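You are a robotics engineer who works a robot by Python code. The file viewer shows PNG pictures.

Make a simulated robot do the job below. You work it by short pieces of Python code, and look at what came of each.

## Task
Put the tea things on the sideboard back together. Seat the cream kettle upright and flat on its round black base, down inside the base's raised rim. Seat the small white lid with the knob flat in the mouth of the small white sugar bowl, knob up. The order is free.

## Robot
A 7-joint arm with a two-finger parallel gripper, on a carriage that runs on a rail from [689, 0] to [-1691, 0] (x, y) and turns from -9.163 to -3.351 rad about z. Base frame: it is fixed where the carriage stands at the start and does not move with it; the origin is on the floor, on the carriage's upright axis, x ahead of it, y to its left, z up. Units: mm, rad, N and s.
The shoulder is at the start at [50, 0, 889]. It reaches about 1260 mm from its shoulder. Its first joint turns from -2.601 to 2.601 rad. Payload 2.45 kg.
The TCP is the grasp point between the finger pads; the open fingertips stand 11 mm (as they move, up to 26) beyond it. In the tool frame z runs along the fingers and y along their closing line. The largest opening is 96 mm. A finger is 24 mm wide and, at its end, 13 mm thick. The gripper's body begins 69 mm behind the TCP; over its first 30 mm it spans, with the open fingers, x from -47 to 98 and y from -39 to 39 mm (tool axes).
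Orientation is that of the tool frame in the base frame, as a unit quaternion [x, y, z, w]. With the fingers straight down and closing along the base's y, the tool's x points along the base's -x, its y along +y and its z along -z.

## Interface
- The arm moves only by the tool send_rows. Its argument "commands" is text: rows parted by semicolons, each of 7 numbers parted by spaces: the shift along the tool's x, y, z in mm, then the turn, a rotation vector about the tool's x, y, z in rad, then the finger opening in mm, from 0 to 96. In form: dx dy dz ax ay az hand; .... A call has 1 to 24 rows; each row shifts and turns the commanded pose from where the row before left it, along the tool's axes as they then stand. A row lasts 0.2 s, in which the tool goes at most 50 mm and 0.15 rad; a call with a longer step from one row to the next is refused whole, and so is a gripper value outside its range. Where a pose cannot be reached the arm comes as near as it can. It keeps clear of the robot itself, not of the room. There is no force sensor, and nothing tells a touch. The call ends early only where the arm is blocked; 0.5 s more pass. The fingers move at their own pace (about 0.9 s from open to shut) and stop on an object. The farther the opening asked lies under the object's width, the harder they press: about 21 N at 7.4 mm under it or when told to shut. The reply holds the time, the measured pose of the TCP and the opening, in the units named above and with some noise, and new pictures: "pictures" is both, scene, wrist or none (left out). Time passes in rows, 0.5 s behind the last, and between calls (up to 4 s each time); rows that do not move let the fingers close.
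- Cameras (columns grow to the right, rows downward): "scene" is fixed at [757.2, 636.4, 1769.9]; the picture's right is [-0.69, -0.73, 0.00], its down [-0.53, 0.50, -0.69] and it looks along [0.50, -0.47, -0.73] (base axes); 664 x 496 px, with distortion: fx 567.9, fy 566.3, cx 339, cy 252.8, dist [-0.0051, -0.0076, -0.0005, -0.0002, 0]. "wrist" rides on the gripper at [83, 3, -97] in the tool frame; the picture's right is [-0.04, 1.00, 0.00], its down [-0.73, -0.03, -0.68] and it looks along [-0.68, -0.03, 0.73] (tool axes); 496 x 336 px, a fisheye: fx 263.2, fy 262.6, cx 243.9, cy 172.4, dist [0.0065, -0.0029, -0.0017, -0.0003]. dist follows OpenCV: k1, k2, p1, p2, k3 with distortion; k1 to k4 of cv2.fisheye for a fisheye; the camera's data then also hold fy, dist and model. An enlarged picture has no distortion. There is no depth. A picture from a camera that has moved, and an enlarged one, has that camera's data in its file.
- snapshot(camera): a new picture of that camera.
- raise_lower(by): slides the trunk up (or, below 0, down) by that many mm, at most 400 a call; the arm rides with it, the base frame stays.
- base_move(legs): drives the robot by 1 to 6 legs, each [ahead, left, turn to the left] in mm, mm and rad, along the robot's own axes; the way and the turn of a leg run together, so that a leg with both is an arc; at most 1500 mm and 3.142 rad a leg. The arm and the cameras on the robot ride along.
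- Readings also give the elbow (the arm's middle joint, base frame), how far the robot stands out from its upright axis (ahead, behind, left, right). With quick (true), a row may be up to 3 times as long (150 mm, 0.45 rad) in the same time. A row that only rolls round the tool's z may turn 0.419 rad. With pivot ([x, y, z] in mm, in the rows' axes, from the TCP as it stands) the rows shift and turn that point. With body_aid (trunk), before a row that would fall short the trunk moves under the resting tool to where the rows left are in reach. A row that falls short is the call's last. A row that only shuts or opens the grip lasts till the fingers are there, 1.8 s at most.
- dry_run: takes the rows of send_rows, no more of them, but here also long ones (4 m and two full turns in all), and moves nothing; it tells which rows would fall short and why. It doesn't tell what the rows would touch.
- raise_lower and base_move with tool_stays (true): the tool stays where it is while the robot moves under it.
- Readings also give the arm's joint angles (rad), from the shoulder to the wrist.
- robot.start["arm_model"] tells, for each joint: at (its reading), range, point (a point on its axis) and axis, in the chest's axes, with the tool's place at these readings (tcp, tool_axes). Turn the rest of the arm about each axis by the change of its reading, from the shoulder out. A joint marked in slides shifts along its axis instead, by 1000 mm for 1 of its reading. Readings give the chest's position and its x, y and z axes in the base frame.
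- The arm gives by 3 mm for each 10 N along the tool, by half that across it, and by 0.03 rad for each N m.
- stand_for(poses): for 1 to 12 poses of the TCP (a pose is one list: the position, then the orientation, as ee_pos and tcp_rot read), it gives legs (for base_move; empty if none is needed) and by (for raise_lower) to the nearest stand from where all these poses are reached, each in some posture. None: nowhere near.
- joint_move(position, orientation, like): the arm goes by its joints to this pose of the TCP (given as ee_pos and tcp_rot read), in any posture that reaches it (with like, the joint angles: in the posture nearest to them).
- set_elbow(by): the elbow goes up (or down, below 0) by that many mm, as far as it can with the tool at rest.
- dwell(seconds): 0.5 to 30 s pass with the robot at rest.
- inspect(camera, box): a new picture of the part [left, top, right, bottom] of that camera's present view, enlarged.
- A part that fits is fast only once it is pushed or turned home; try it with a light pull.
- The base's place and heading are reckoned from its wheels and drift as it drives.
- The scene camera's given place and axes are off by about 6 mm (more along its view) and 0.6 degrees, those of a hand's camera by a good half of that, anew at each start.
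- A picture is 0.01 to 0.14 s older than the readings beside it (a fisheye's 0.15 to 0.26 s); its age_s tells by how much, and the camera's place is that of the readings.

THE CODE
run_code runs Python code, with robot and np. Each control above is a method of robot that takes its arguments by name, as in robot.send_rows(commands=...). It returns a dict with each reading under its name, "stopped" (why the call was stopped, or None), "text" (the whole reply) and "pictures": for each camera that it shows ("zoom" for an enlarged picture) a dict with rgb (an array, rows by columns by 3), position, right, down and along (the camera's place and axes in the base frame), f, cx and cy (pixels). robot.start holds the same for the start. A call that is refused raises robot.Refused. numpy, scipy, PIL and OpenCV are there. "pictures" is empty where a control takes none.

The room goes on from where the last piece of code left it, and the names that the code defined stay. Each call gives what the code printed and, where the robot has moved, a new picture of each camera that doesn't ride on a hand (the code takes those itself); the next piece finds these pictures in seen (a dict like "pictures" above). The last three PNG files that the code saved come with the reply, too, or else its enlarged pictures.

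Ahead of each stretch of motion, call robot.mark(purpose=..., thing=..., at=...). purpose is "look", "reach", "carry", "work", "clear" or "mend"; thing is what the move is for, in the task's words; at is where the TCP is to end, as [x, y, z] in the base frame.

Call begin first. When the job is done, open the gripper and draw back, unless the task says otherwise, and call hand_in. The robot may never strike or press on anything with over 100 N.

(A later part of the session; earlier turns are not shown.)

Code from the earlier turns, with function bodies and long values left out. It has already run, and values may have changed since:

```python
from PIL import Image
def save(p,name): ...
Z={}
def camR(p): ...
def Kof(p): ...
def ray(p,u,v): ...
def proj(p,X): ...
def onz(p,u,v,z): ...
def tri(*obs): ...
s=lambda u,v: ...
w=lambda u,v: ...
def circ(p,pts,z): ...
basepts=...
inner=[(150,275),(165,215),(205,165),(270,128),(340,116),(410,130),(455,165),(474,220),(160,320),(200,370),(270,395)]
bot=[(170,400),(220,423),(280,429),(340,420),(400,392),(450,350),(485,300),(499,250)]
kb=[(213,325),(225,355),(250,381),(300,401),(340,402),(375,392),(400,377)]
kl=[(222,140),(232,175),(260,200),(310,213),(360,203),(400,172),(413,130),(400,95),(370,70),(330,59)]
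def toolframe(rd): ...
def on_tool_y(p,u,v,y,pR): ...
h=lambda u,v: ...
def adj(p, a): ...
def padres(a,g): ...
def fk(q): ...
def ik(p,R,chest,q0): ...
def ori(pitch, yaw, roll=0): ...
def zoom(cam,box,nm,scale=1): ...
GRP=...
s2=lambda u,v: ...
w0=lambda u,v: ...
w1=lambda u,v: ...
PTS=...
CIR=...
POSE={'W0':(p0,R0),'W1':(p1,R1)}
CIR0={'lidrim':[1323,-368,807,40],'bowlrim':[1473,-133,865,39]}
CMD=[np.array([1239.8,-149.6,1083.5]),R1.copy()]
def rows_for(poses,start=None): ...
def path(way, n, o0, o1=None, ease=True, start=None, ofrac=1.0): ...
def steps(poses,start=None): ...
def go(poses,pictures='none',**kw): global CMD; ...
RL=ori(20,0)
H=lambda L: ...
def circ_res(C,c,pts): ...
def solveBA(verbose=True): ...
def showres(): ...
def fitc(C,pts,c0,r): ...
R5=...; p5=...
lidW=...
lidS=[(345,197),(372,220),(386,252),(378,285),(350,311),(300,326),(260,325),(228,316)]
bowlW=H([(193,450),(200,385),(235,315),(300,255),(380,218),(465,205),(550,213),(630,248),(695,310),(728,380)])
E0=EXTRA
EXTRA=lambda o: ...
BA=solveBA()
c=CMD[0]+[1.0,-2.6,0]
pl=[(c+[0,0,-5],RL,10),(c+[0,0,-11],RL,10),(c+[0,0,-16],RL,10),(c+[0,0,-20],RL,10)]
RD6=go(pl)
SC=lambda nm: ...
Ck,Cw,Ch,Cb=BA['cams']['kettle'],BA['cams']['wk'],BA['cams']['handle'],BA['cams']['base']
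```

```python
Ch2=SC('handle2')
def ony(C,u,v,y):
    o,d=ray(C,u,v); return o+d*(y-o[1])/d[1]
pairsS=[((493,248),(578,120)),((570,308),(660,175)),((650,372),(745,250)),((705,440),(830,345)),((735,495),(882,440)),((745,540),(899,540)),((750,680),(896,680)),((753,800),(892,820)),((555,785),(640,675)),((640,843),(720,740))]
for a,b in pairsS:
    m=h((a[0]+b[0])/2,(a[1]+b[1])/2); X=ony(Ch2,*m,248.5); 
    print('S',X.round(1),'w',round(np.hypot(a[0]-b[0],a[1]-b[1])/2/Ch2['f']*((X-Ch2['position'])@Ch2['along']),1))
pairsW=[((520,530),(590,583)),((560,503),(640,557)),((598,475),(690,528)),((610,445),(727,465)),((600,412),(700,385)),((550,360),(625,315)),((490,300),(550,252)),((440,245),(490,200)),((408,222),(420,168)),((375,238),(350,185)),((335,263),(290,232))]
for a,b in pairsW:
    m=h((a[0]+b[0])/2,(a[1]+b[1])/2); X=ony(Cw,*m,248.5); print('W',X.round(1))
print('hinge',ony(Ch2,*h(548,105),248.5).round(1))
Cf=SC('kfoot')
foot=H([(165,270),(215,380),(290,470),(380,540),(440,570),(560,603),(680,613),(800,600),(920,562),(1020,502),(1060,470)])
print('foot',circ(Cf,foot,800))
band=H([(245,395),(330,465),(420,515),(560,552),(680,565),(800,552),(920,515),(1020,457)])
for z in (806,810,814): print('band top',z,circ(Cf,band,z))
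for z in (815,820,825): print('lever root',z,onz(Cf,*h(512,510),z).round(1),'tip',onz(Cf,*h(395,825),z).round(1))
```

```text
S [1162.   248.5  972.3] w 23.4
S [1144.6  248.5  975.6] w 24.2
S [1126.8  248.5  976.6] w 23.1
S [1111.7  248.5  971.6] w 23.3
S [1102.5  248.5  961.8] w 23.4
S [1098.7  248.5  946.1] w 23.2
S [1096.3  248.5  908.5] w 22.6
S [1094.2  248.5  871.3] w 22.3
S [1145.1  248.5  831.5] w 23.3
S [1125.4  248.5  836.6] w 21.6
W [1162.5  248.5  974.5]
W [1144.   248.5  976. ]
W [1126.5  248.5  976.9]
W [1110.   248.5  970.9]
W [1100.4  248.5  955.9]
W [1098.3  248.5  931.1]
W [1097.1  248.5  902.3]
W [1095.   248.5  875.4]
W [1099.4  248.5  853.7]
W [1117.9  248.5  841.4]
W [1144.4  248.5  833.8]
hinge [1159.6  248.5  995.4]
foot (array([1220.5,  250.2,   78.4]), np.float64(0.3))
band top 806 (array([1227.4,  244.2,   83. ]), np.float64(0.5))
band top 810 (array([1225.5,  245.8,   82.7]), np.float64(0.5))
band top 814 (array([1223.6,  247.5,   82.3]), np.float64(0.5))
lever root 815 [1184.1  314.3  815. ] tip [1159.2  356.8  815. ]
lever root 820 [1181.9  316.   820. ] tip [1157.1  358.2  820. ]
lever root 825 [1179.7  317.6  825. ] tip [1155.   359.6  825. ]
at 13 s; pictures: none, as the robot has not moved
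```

```python
c=CMD[0]+[0,0,-1.5]
RK=ori(89,0)
rel=[(c,RL,10),(c,RL,44)]
way=[(c-RL[:,2]*45,RL),((1370,-125,1000),ori(32,0)),((1190,-10,1020),ori(58,0)),((1055,165,995),ori(82,0)),((1048,247,974),RK)]
pl=rel+path(way,21,44,56,start=(c,RL))
print(steps(pl)); print(robot.dry_run(commands=rows_for(pl))['text'])
q=np.array(RD6['joint angles']); ch=np.array(RD6['chest position'])
for p,R,o in pl[1::2]:
    q,e=ik(p,R,ch,q); print(p.round(),q.round(2),round(e,1),'wrist',(p-217*R[:,2]).round(),'cam',(p+R@[98,0,-85]).round())
for nm,p,R in [('grasp',(1131,248,973),RK),('put',(1315,458,985),ori(89,10)),('put0',(1314,474,985),ori(89,0))]:
    q,e=ik(np.array(p),R,ch,q); print(nm,q.round(2),round(e,1))
Cj=SC('jug'); rim=[(178,130),(200,85),(245,52),(300,40),(360,52),(400,85),(414,125),(398,165),(350,195),(290,205)]
for z in(980,1000): print('jug rim',z,circ(Cj,rim,z),'spout',onz(Cj,172,192,z).round())
print('kettle spout',onz(Cj,262,335,990).round())
```

```text
[38.034  0.074]
every row is in reach
[1468. -143.  902.] [ 0.14  1.78  0.29  0.29  0.05 -1.44 -0.14] 0.0 wrist [1394. -143. 1106.] cam [1347. -143.  949.]
[1456. -143.  940.] [ 0.14  1.82  0.29  0.29  0.05 -1.47 -0.14] 0.0 wrist [1382. -143. 1144.] cam [1335. -143.  986.]
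[1405. -135.  986.] [ 0.15  1.87  0.25  0.25  0.07 -1.4  -0.14] 0.0 wrist [1305. -135. 1179.] cam [1279. -135. 1016.]
[1343. -115. 1005.] [ 0.14  1.91  0.21  0.21  0.08 -1.29 -0.14] 0.0 wrist [1216. -115. 1181.] cam [1214. -115. 1017.]
[1281.  -81. 1014.] [ 0.11  1.93  0.17  0.17  0.08 -1.16 -0.11] 0.0 wrist [1130.  -81. 1169.] cam [1152.  -81. 1006.]
[1222.  -38. 1019.] [ 0.06  1.95  0.13  0.13  0.05 -1.03 -0.06] 0.0 wrist [1049.  -38. 1150.] cam [1095.  -38.  992.]
[1170.    8. 1019.] [-0.01  1.95  0.09  0.09 -0.02 -0.89  0.02] 0.0 wrist [ 980.    8. 1125.] cam [1048.    8.  975.]
[1116.   60. 1014.] [-0.11  1.94  0.05  0.05 -0.15 -0.75  0.16] 0.0 wrist [ 915.   60. 1093.] cam [1001.   60.  954.]
[1073.  117. 1004.] [-0.24  1.9   0.03  0.03 -0.41 -0.62  0.4 ] 0.0 wrist [ 862.  117. 1056.] cam [966. 117. 929.]
[1053.  178.  992.] [-0.38  1.83  0.02  0.02 -0.81 -0.53  0.78] 0.0 wrist [ 838.  178. 1018.] cam [957. 178. 905.]
[1048.  237.  977.] [-0.49  1.76  0.03  0.03 -1.18 -0.54  1.14] 0.0 wrist [831. 237. 983.] cam [960. 237. 881.]
grasp [-0.44  1.72  0.06  0.06 -1.23 -0.47  1.2 ] 0.0
put [-0.53  1.69  0.19  0.19 -1.22 -0.38  1.2 ] 0.0
put0 [-0.59  1.69  0.2   0.2  -1.37 -0.6   1.34] 0.0
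jug rim 980 (array([1390.1,  156.8,   50.1]), np.float64(1.2)) spout [1394.  222.  980.]
jug rim 1000 (array([1374.2,  168.9,   48.9]), np.float64(1.2)) spout [1378.  233. 1000.]
kettle spout [1301.  250.  990.]
at 13 s; pictures: scene
```

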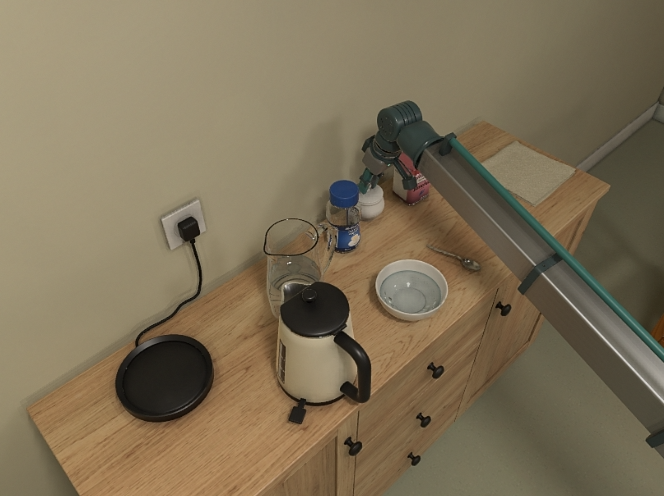

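```python
back=c-RL[:,2]*55+[-6,0,0]
robot.mark(purpose='clear',thing='small white lid with the knob',at=back.round().tolist())
pl=rel+[(c+(back-c)*f,RL,44) for f in (0.2,0.6,1.0)]
RD7=go(pl); p7,R7=toolframe(RD7)
zoom('wrist',[175,0,325,150],'lid8',2)
zoom('scene',[340,170,400,225],'lidS8')
```

```text
stopped None | pos [1443.4 -143.6  952.1] err [-0.3 -0.5 -2.1] rot err [-0.0027 -0.0006  0.0036] open 43.8 q [0.15, 1.834, 0.283, 0.283, 0.052, -1.487, -0.145] chest [339.6, -0.1, 888.6]
at 15 s; pictures: scene, lid8.png, lidS8.png
```

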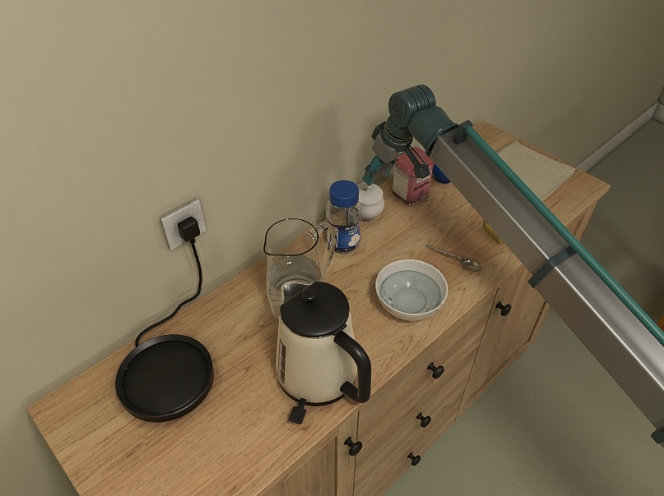

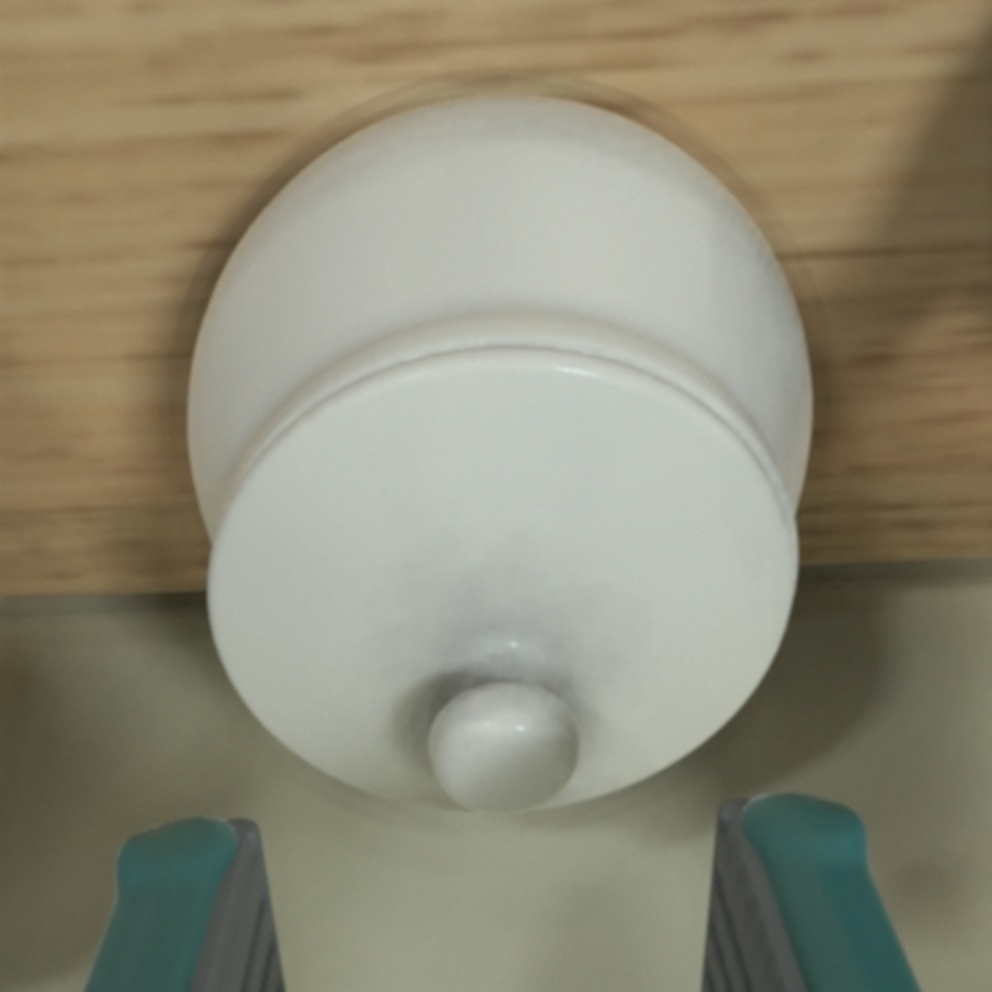

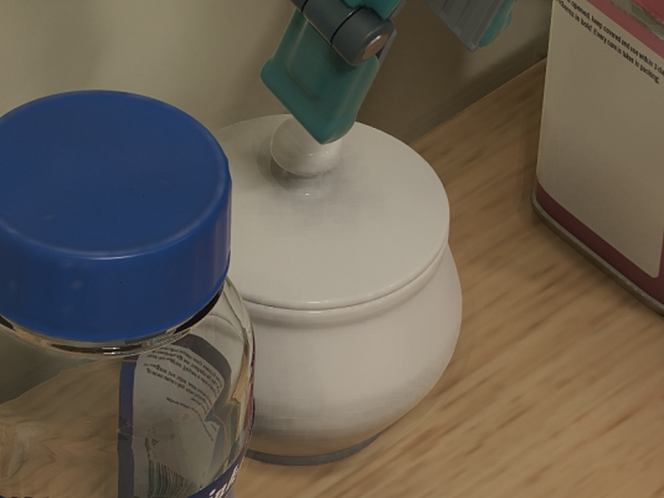

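```python
C=adj(Z['lid8'],BA['wrist'])
pp=H([(207,592),(225,520),(280,440),(360,382),(440,354),(510,348),(590,357),(680,392),(750,450),(790,515),(799,565),(785,640),(735,720),(660,775),(580,803),(420,800),(330,768),(260,715),(218,650)])
print('lid rim',fitc(C,pp,[1473,-140,865],39.5),'knob',tri((C,*h(504,747)),(SC('lidS8'),307,147)))
preK=np.array([1042,248,974.])
robot.mark(purpose='reach',thing='cream kettle (its handle)',at=[1131,248,973])
way=[((1370,-125,998),ori(32,0)),((1190,-10,1018),ori(58,0)),((1048,165,995),ori(82,0)),(preK,RK)]
pl=path(way,18,44,56)
print(steps(pl)); dr=robot.dry_run(commands=rows_for(pl))['text']; print(dr)
print([p.round().tolist() for p,R,o in pl[-6:]])
if 'every row' in dr:
    RD8=go(pl); p8,R8=toolframe(RD8)
    W8=robot.snapshot(camera='wrist')['pictures']['wrist']
    Image.fromarray(W8['rgb']).resize((1240,840),Image.LANCZOS).save('w8.png')
    zoom('wrist',[170,0,330,160],'h8',2)
    zoom('scene',[290,285,440,400],'hS8',2)
```

```text
lid rim (array([1474.7, -141.5,  864.6]), array([ 1.4, -0.7, -0.6,  0.9,  1.5,  0.6, -0.3, -1.3, -1.7, -0. ,  0.2,  0. ,  1.6,  1.9,  1.1, -2.2, -2. , -1. ,  0.8])) knob (array([1475.1, -141.9,  885.8]), [0.4, 0.4])
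[41.41   0.091]
every row is in reach
[[1072.0, 108.0, 1005.0], [1054.0, 140.0, 999.0], [1047.0, 173.0, 993.0], [1043.0, 210.0, 985.0], [1042.0, 237.0, 977.0], [1042.0, 248.0, 974.0]]
stopped None | pos [1043.2  247.4  975.9] err [ 1.2 -0.6  1.9] rot err [ 0.0014 -0.0033 -0.0014] open 55.9 q [-0.511, 1.747, 0.024, 0.024, -1.248, -0.55, 1.206] chest [339.6, -0.1, 888.6]
at 19 s; pictures: scene, w8.png, h8.png, hS8.png
```

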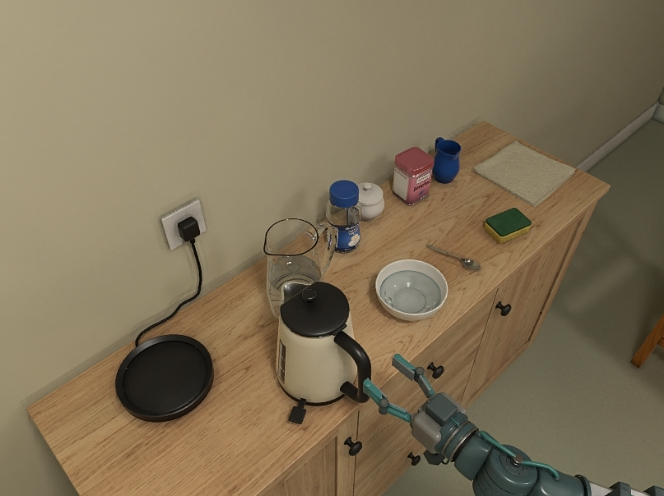

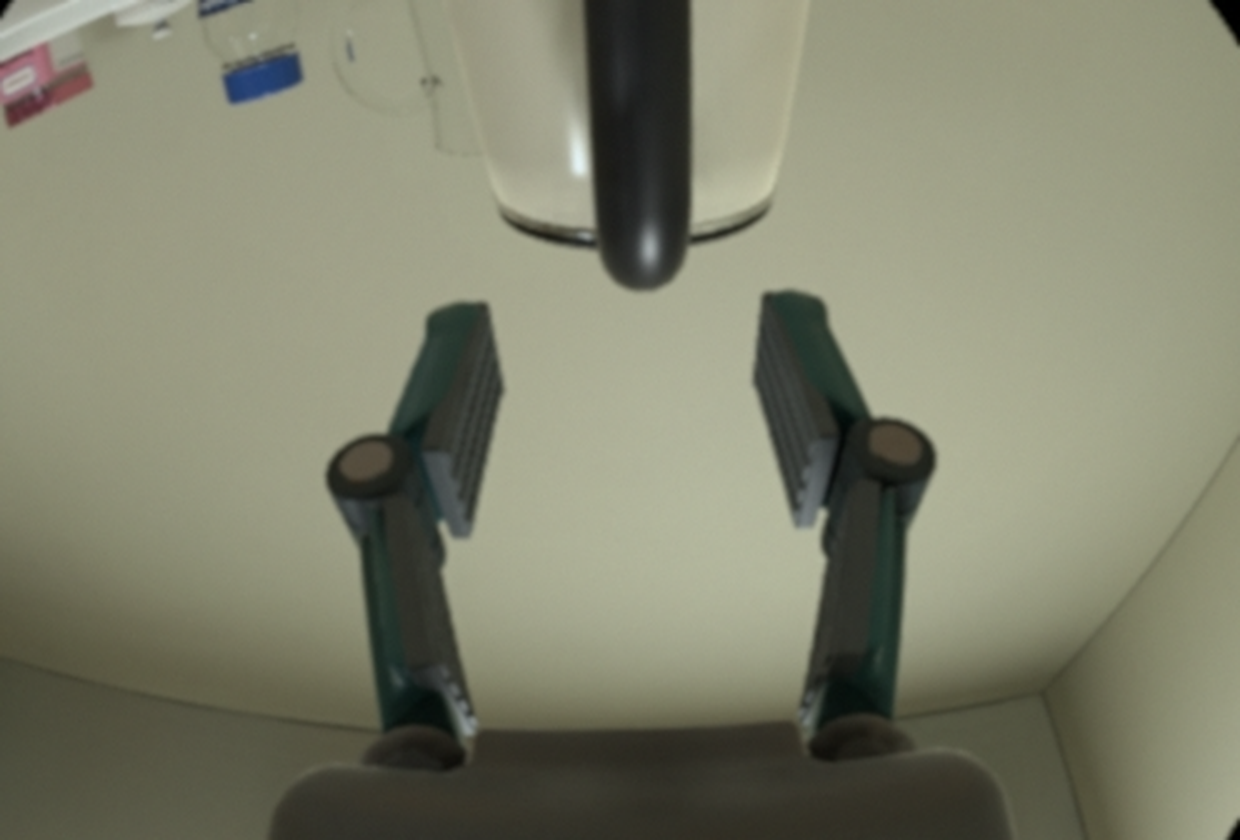

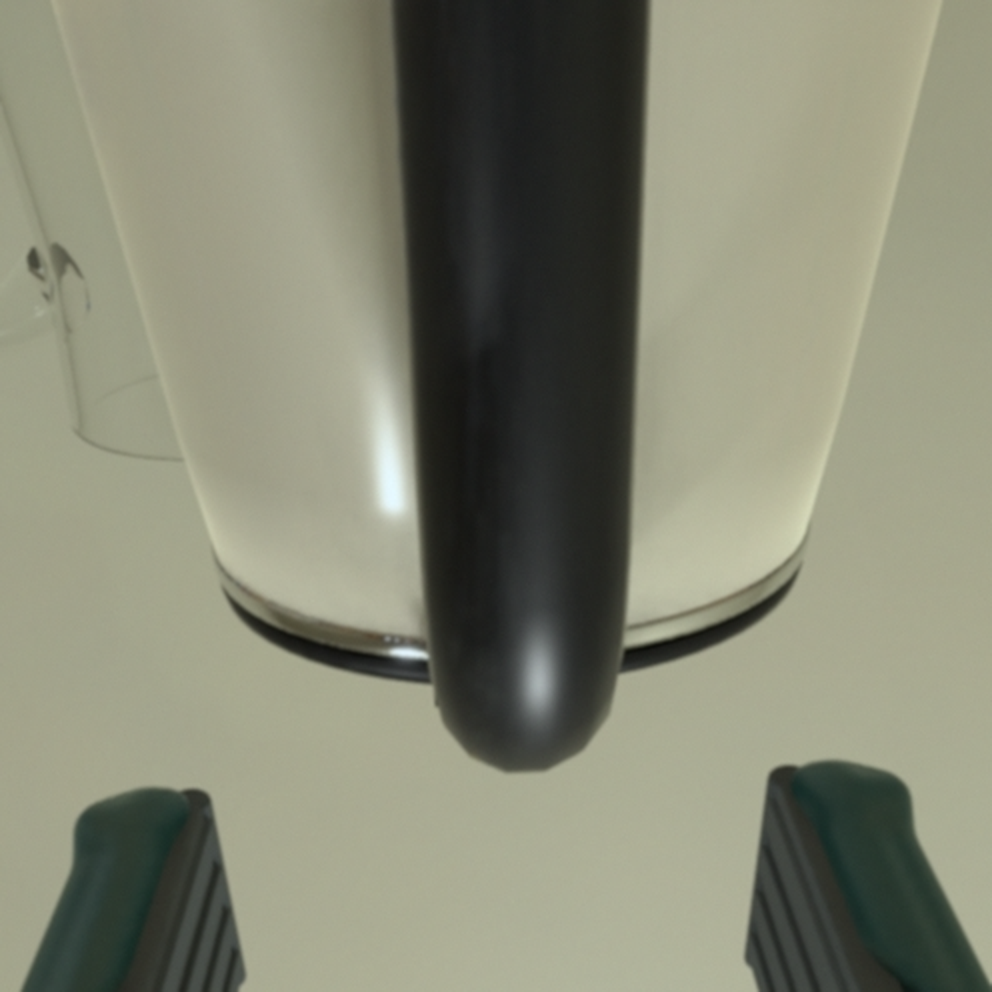

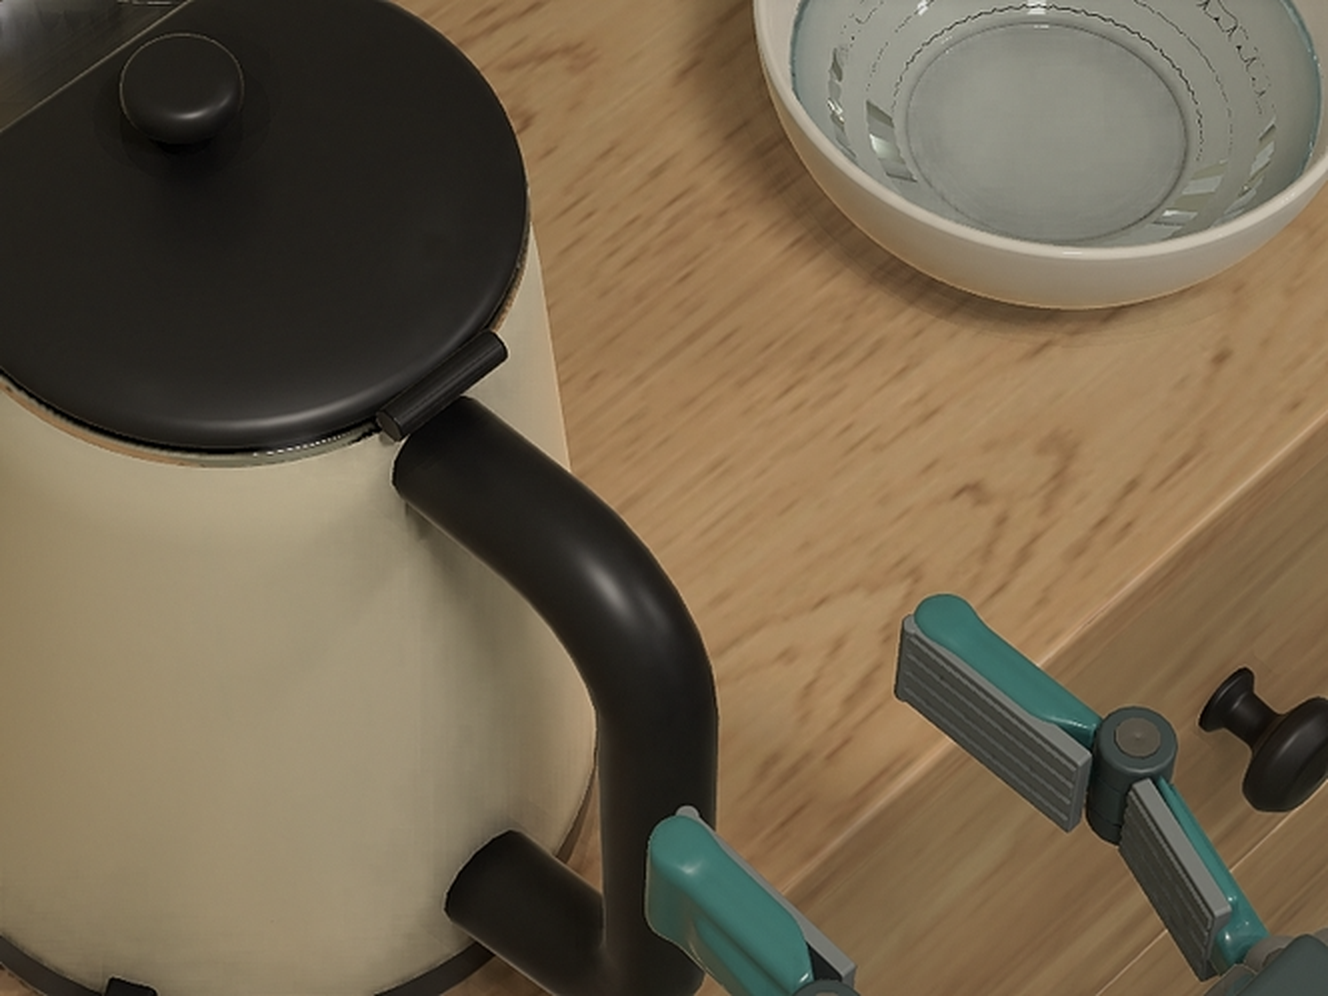

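```python
POSE['W8']=(p8,R8); GRP.update({'h8':'W8','hS8':'S'})
ringW=H([(213,552),(250,592),(320,621),(400,636),(630,627),(700,608),(770,570),(808,532)])
ringS=H([(0,392),(60,430),(140,458),(220,468),(300,461),(370,442),(510,310),(528,245)])
ringK=H([(288,705),(330,665),(400,632),(480,610),(540,600)])
CIR['kring']=[('h8',ringW,1.5),('hS8',ringS,1.5),('wk',ringK,2)]; CIR0['kring']=[1222,248,985,61]
C=adj(Z['h8'],BA['wrist'])
for uv in [(206,793),(245,980)]: print(on_tool_y(C,*h(*uv),-28,(p8,R8)))
for uv in [(773,770),(746,958)]: print(on_tool_y(C,*h(*uv),28,(p8,R8)))
Cs=SC('hS8')
for uv in [(903,620),(896,698),(1068,830),(1080,765)]: print('scene pad',on_tool_y(Cs,*h(*uv),-28,(p8,R8)))
# fingertip corners seen by both cameras tie the scene camera to the arm here
PTS['tipA']=[('h8',*h(245,980),2),('hS8',*h(903,620),2)]
PTS['tipB']=[('h8',*h(206,793),2),('hS8',*h(896,698),2)]
PTS['tipC']=[('h8',*h(746,958),2),('hS8',*h(688,808),2)]
BA=solveBA()
for n in('tipA','tipB','tipC'): print(n,(R8.T@(BA[n]-p8)).round(1))
for v,pts,sg in CIR['kring']: print(v,circ_res(BA['cams'][v],BA['kring'],pts).round(1))
C=BA['cams']['h8']
def onx(C,u,v,x):
    o,d=ray(C,u,v); return o+d*(x-o[0])/d[0]
for a,b,x in [((393,0),(650,0),1096),((412,300),(640,300),1098),((425,560),(630,560),1100),((440,710),(612,700),1112)]:
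    X=onx(C,*h((a[0]+b[0])/2,(a[1]+b[1])/2),x); print('handle mid',X.round(1),'w',(b[0]-a[0])/2/C['f']*((X-C['position'])@C['along']))
o,d=ray(C,*h(527,772)); print('top tangent ray at x=1105,1110,1115',[ (o+d*(x-o[0])/d[0]).round(1) for x in(1100,1105,1110)],d)
yk=BA['kring'][1]
Ch2=SC('handle2')
for a,b in pairsS[:7]: print(ony(Ch2,*h((a[0]+b[0])/2,(a[1]+b[1])/2),yk).round(1))
```

```text
[ 13.3 -28.   17.7]
[-11.2 -28.   18.8]
[11.2 28.  21.8]
[-13.1  28.   22.3]
scene pad [-13.7 -28.   22.7]
scene pad [ 11.9 -28.   22.1]
scene pad [  7.3 -28.  -20.7]
scene pad [-15.  -28.  -20.9]
scene [ 0.9331 -2.291   6.2221 -0.0024  0.0046 -0.01  ] +- [3.043 2.841 3.375 0.002 0.003 0.002]
wrist [-3.3717 -0.8433  4.8275  0.0049 -0.0026  0.0001] +- [0.385 0.684 1.217 0.003 0.003 0.002]
odo [ 2.6582 -0.8557 -0.0002] +- [1.959 2.685 0.002]
pad [11.8 43.2 48.8 10.6] +- [0.3 0.6 0.5 0.7]
knob [1320.9 -372.1  829.3] +- [1.3 0.9 1.2]
spoon [1293.8 -167.2  800.6] +- [1.5 1.  1.4]
cfr [1109.3 -687.1  801.9] +- [ 4.9 12.1  8.7]
cbr [1509.6 -669.4  816.6] +- [17.7 27.8 19.8]
kknob [1231.2  250.7 1019.5] +- [1.7 1.4 1.6]
k1 [1098.1 -260.6  658.1] +- [2.5 2.7 4.5]
k2 [1096.8   -1.9  660.2] +- [2.1 1.7 3.2]
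k3 [1095.9  257.3  657.2] +- [2.1 1.8 3. ]
k4 [1096.4   -2.8  422. ] +- [2.6 2.2 5. ]
k5 [1096.    -2.6  185.1] +- [3.3 2.9 7.3]
plug [1524.1  300.8  997.3] +- [2.2 1.8 1.9]
napkin2 [1198.5 -456.9  822.3] +- [2.1 5.8 6.3]
knobB [1321.9 -293.3  829.3] +- [1.2 0.7 1.2]
napkin1 [1401.7 -482.3  802.6] +- [3.2 2.3 2.8]
tipA [1064.   218.6  987.9] +- [1.2 0.8 1.2]
tipB [1062.6  218.6  962.9] +- [1.3 0.8 1.1]
tipC [1063.7  275.   986.5] +- [1.3 0.9 1.3]
lidrim [1321.  -372.   807.2   39.6] +- [1.3 0.9 1.2 0.2]
bowlrim [1472.8 -139.6  861.7   39.4] +- [1.3 0.8 1.2 0.2]
lidrimB [1322.  -293.5  807.2   39.6] +- [1.2 0.7 1.2 0.2]
lidheld [1472.1 -137.1  884.3   39.8] +- [1.3 0.9 1.2 0.3]
kring [1217.3  250.9  990.8   59.3] +- [1.5 0.9 1.  0.7]
rms 0.6 max 2.4
tipA [-12.3 -28.8  20.7]
tipB [ 12.7 -28.8  19.7]
tipC [-10.8  27.7  20.3]
h8 [ 1.8  1.1  0.1 -0.4 -0.9 -0.6  1.1 -2.3]
hS8 [ 0.6 -1.  -1.7 -1.3 -0.6  1.2  0.7  0.9]
wk [ 2.1  1.3  1.2  0.2 -0.5]
handle mid [1096.   251.6  904. ] w 22.716186526477767
handle mid [1098.   251.9  927.9] w 23.173494041929374
handle mid [1100.   252.   955.2] w 23.90119423864065
handle mid [1112.   252.1  979.6] w 23.35130897108632
top tangent ray at x=1105,1110,1115 [array([1100. ,  251.8,  983. ]), array([1105. ,  251.9,  985.8]), array([1110. ,  252.1,  988.7])] [0.86922256 0.02732992 0.49366509]
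[1157.5  250.9  976.3]
[1140.   250.9  979.8]
[1122.2  250.9  980.8]
[1107.1  250.9  976. ]
[1097.9  250.9  966.2]
[1094.1  250.9  950.6]
[1091.6  250.9  913.3]
at 19 s; pictures: none, as the robot has not moved
```

```python
gK=CMD[0]+[87.5,4.6,-0.5]
robot.mark(purpose='reach',thing='cream kettle (its handle)',at=gK.round().tolist())
pl=path([(CMD[0]+[35,4.2,-0.5],RK),(gK,RK)],6,56,34)
print(steps(pl))
RD9=go(pl); p9,R9=toolframe(RD9)
zoom('wrist',[185,60,325,200],'h9',2)
zoom('scene',[315,318,379,366],'hS9',2)
```

```text
[21.43  0.  ]
stopped None | pos [1130.5  251.3  973.5] err [ 1.  -1.3  0. ] rot err [-0.     -0.0047 -0.0028] open 33.8 q [-0.443, 1.719, 0.065, 0.065, -1.248, -0.476, 1.216] chest [339.6, -0.2, 888.6]
at 21 s; pictures: scene, h9.png, hS9.png
```

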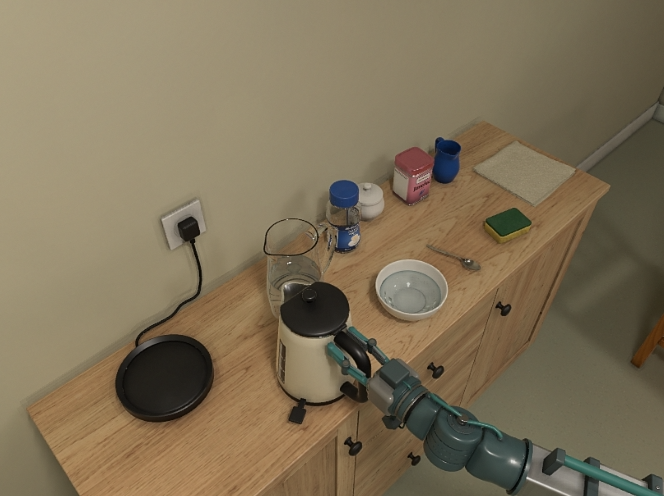

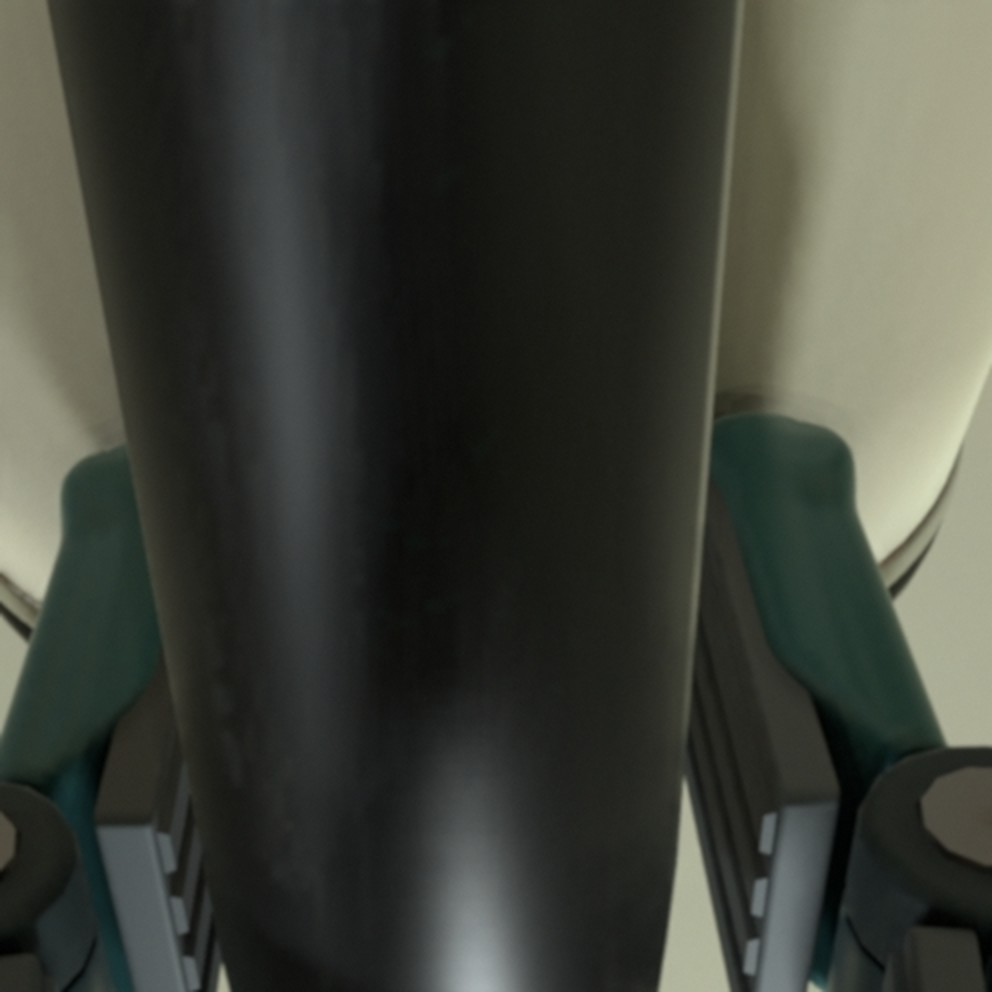

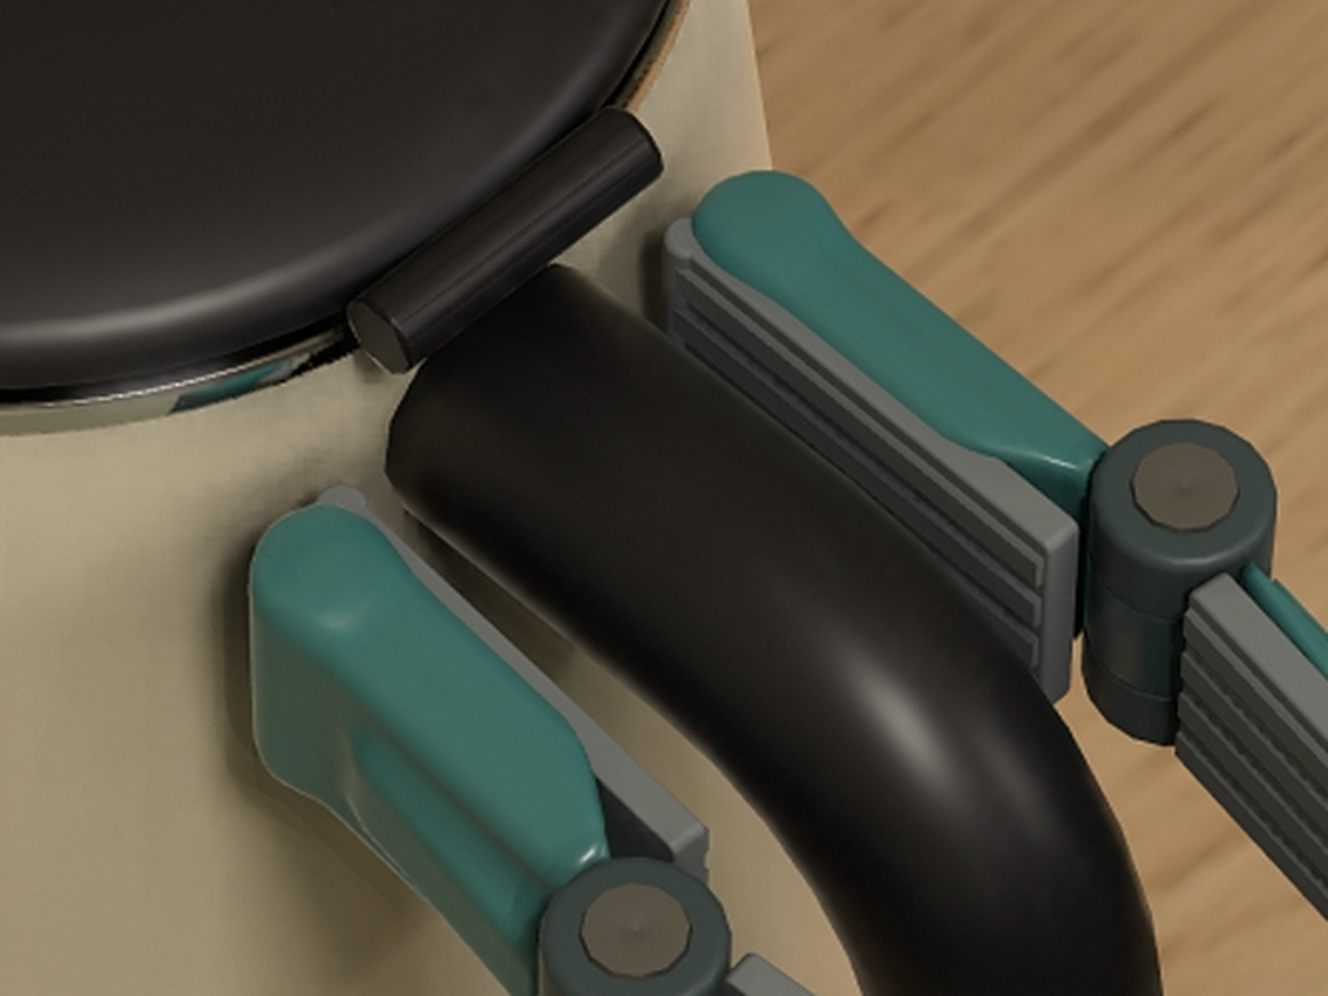

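```python
C=adj(Z['h9'],BA['wrist'])
for a,b in [((47,0),(745,0)),((128,440),(718,420)),((190,760),(688,750)),((232,990),(660,990))]:
    o,d1=ray(C,*h(*a)); o,d2=ray(C,*h(*b)); half=np.arccos(d1@d2)/2; m=(d1+d2)/np.linalg.norm(d1+d2)
    X=o+m*11.6/np.sin(half); print('handle in tool',(R9.T@(X-p9)).round(1),X.round(1))
print('pad base corners',on_tool_y(C,*h(152,826),-16.9,(p9,R9)),on_tool_y(C,*h(780,806),16.9,(p9,R9)))
Cs=SC('hS9')
for uv in [(668,240),(1050,548),(1048,700)]: print('scene pad',on_tool_y(Cs,*h(*uv),-16.9,(p9,R9)))
print('near tip',on_tool_y(Cs,*h(352,490),16.9,(p9,R9)),on_tool_y(Cs,*h(706,830),16.9,(p9,R9)))
for a,b in [((400,497),(560,265)),((560,628),(720,378)),((700,745),(880,500)),((800,880),(1040,680))]:
    print('handle',on_tool_y(Cs,*h((a[0]+b[0])/2,(a[1]+b[1])/2),0,(p9,R9)))
```

```text
handle in tool [ 61.8  -1.3 -32.7] [1097.   250.1  912.2]
handle in tool [ 45.7  -1.  -33.4] [1096.5  250.4  928.2]
handle in tool [ 28.1  -0.9 -32.8] [1097.3  250.5  945.8]
handle in tool [ 10.2  -1.1 -31.7] [1098.6  250.3  963.7]
pad base corners [ 17.4 -16.9 -25.7] [ 18.8  16.9 -27. ]
scene pad [-11.9 -16.9  22.9]
scene pad [-14.9 -16.9 -20.9]
scene pad [  5.4 -16.9 -21.7]
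near tip [-8.7 16.9 23.9] [ -5.9  16.9 -17.2]
handle [-4.2  0.  27.1]
handle [-6.9  0.   8.2]
handle [-8.7  0.  -9. ]
handle [ -3.   0. -24.]
at 21 s; pictures: none, as the robot has not moved
```

```python
g=CMD[0]+[0,-0.8,2.0]
robot.mark(purpose='reach',thing='cream kettle (its handle)',at=g.round().tolist())
RD10=go([(g,RK,28),(g,RK,0)]); p10,R10=toolframe(RD10)
zoom('scene',[255,265,405,435],'kS10',2)
zoom('wrist',[130,20,370,260],'h10',2)
if 18<RD10['opening']<26:
    robot.mark(purpose='carry',thing='cream kettle, to its round black base',at=[1314,476,985])
    pl=[(g+[0,0,z],RK,0) for z in (3,8,15,23,30,35)]
    RD11=go(pl); p11,R11=toolframe(RD11)
    zoom('scene',[255,265,405,435],'kS11',2)
    zoom('wrist',[130,20,370,260],'h11',2)
```

```text
stopped None | pos [1130.1  250.7  973. ] err [ 0.6 -1.1 -2.5] rot err [ 0.0014 -0.0047 -0.0071] open 23.9 q [-0.443, 1.721, 0.065, 0.065, -1.246, -0.48, 1.215] chest [339.6, -0.2, 888.6]
stopped None | pos [1131.1  251.4 1010.3] err [ 1.6 -0.4 -0.2] rot err [-0.     -0.0005 -0.0028] open 23.9 q [-0.443, 1.782, 0.068, 0.068, -1.133, -0.503, 1.089] chest [340.8, 1.5, 888.8]
at 24 s; pictures: scene, h10.png, kS11.png, h11.png
```

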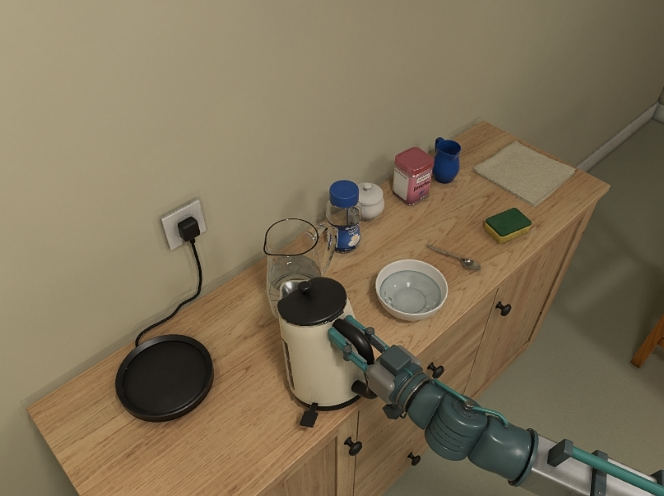

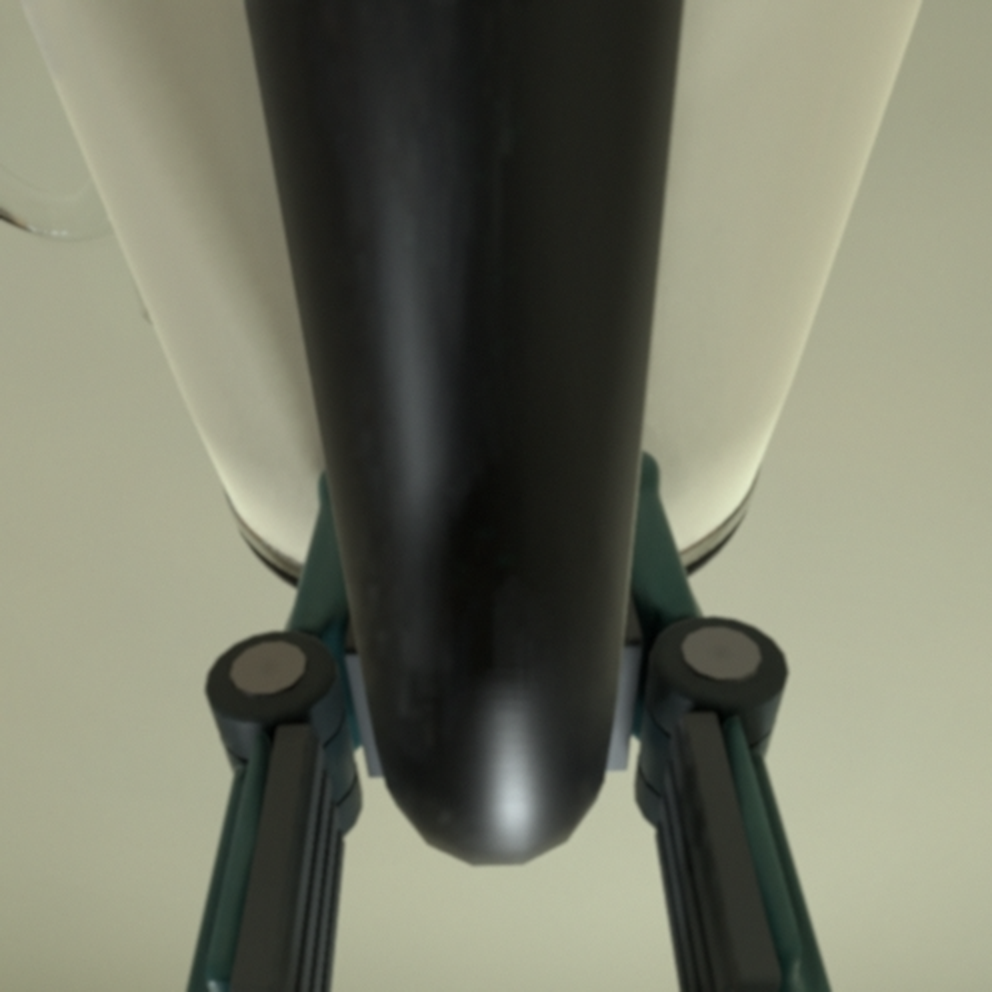

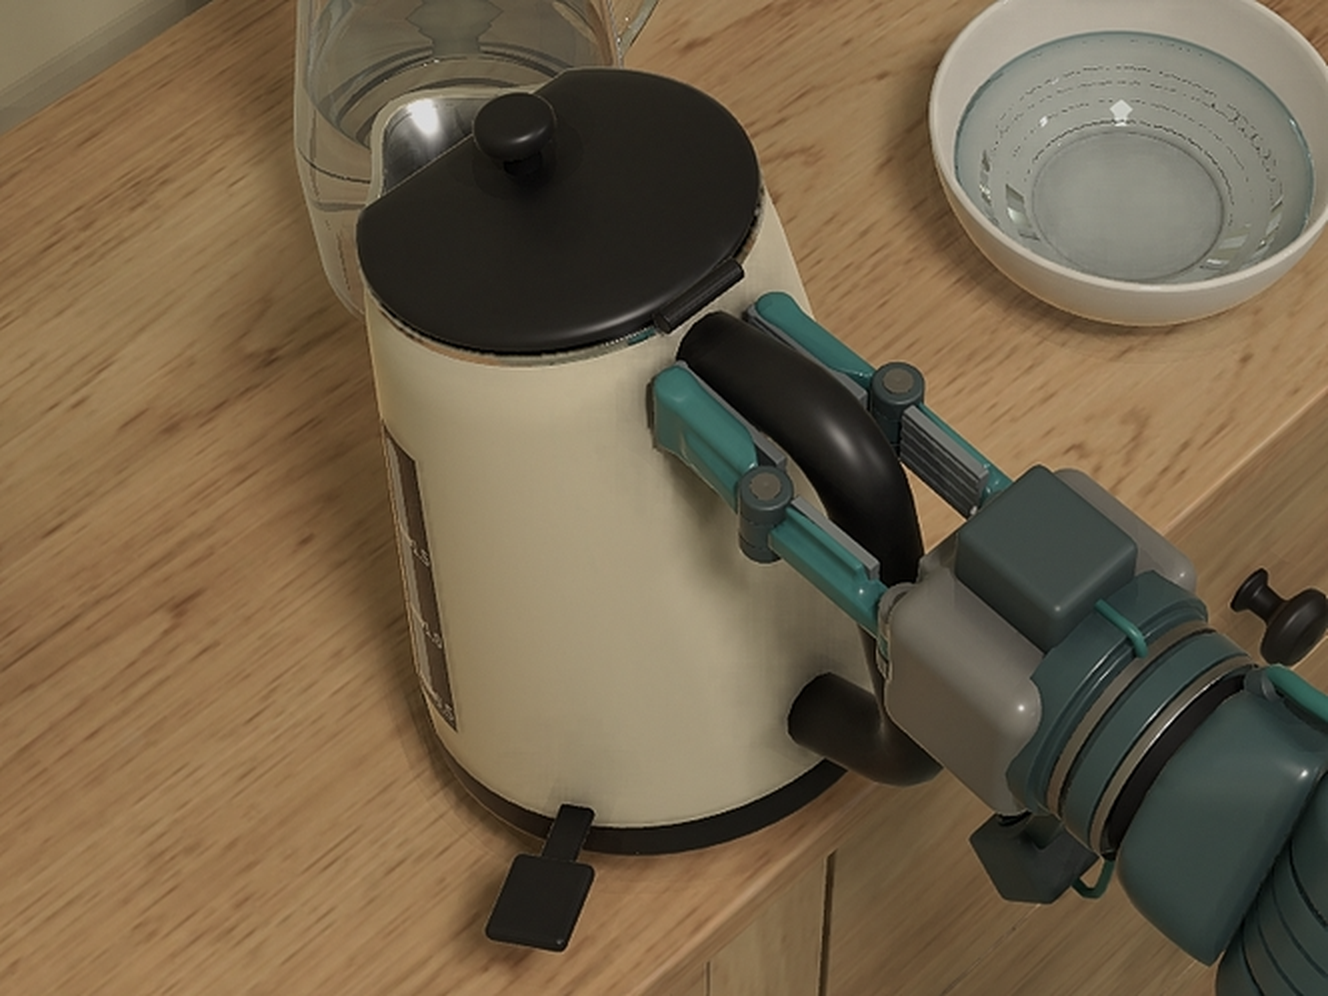

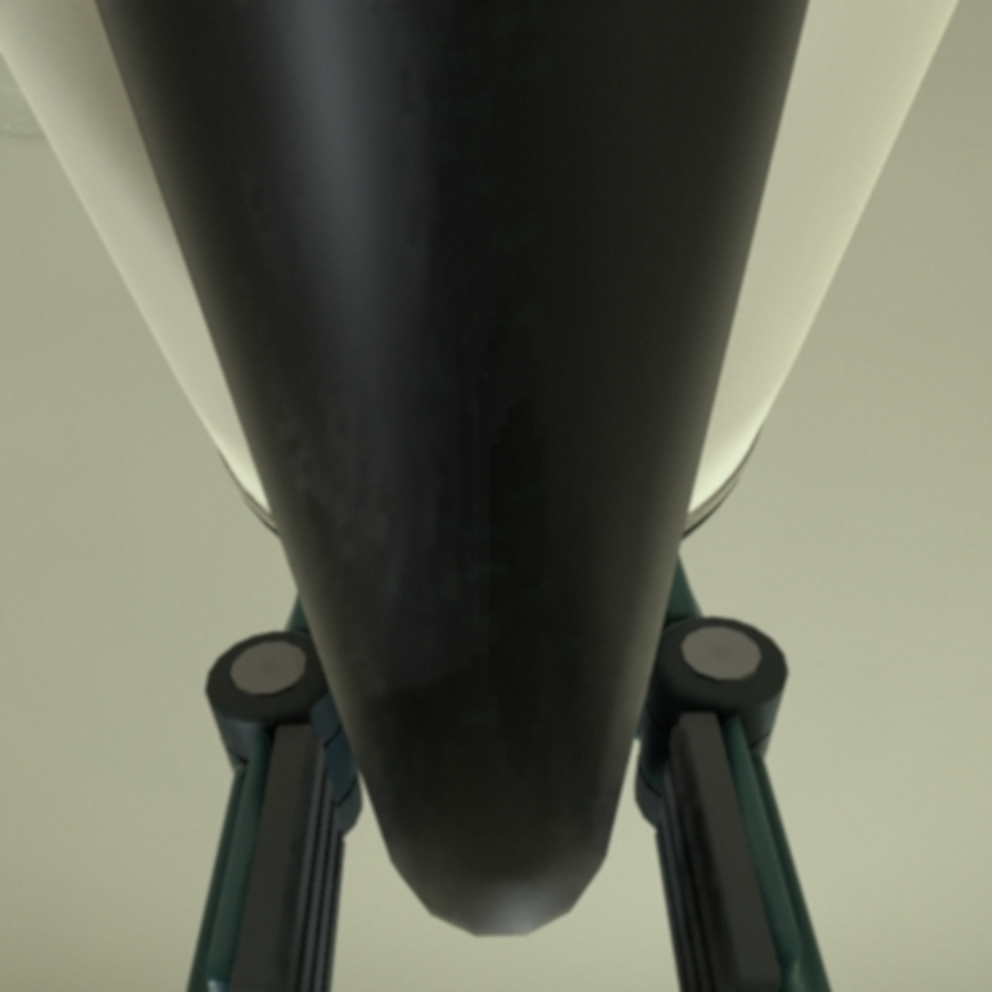

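```python
Image.fromarray(Z['kS10']['rgb']).resize((1328,996),Image.LANCZOS).save('kS10b.png')
zoom('scene',[340,360,430,430],'cam11',2)
W11=robot.snapshot(camera='wrist')['pictures']['wrist']
Image.fromarray(W11['rgb']).resize((1240,840),Image.LANCZOS).save('w11.png')
print(RD11['text'])
```

```text
time_s: 23.6
ee_pos: [1131.1, 251.4, 1010.3]
tcp_rot: [0.001, 0.713, -0.001, 0.701]
opening: 23.9
joint angles: [-0.443, 1.782, 0.068, 0.068, -1.133, -0.503, 1.089]
elbow: [825.3, 208.0, 993.0]
joints allow a turn about the tool's z of: [1.92, -4.014]
trunk travel left (down, up): [-394.0, 316.0]
robot x, y, heading: [339.5, 0.9, 0.001]
stands out: [820.0, 2242.0, 300.0, 218.0]
chest position: [340.8, 1.5, 888.8]
chest axes: [[1.0, 0.0044, -0.0011], [-0.0044, 1.0, -0.0003], [0.0011, 0.0003, 1.0]]
at 24 s; pictures: kS10b.png, cam11.png, w11.png
```

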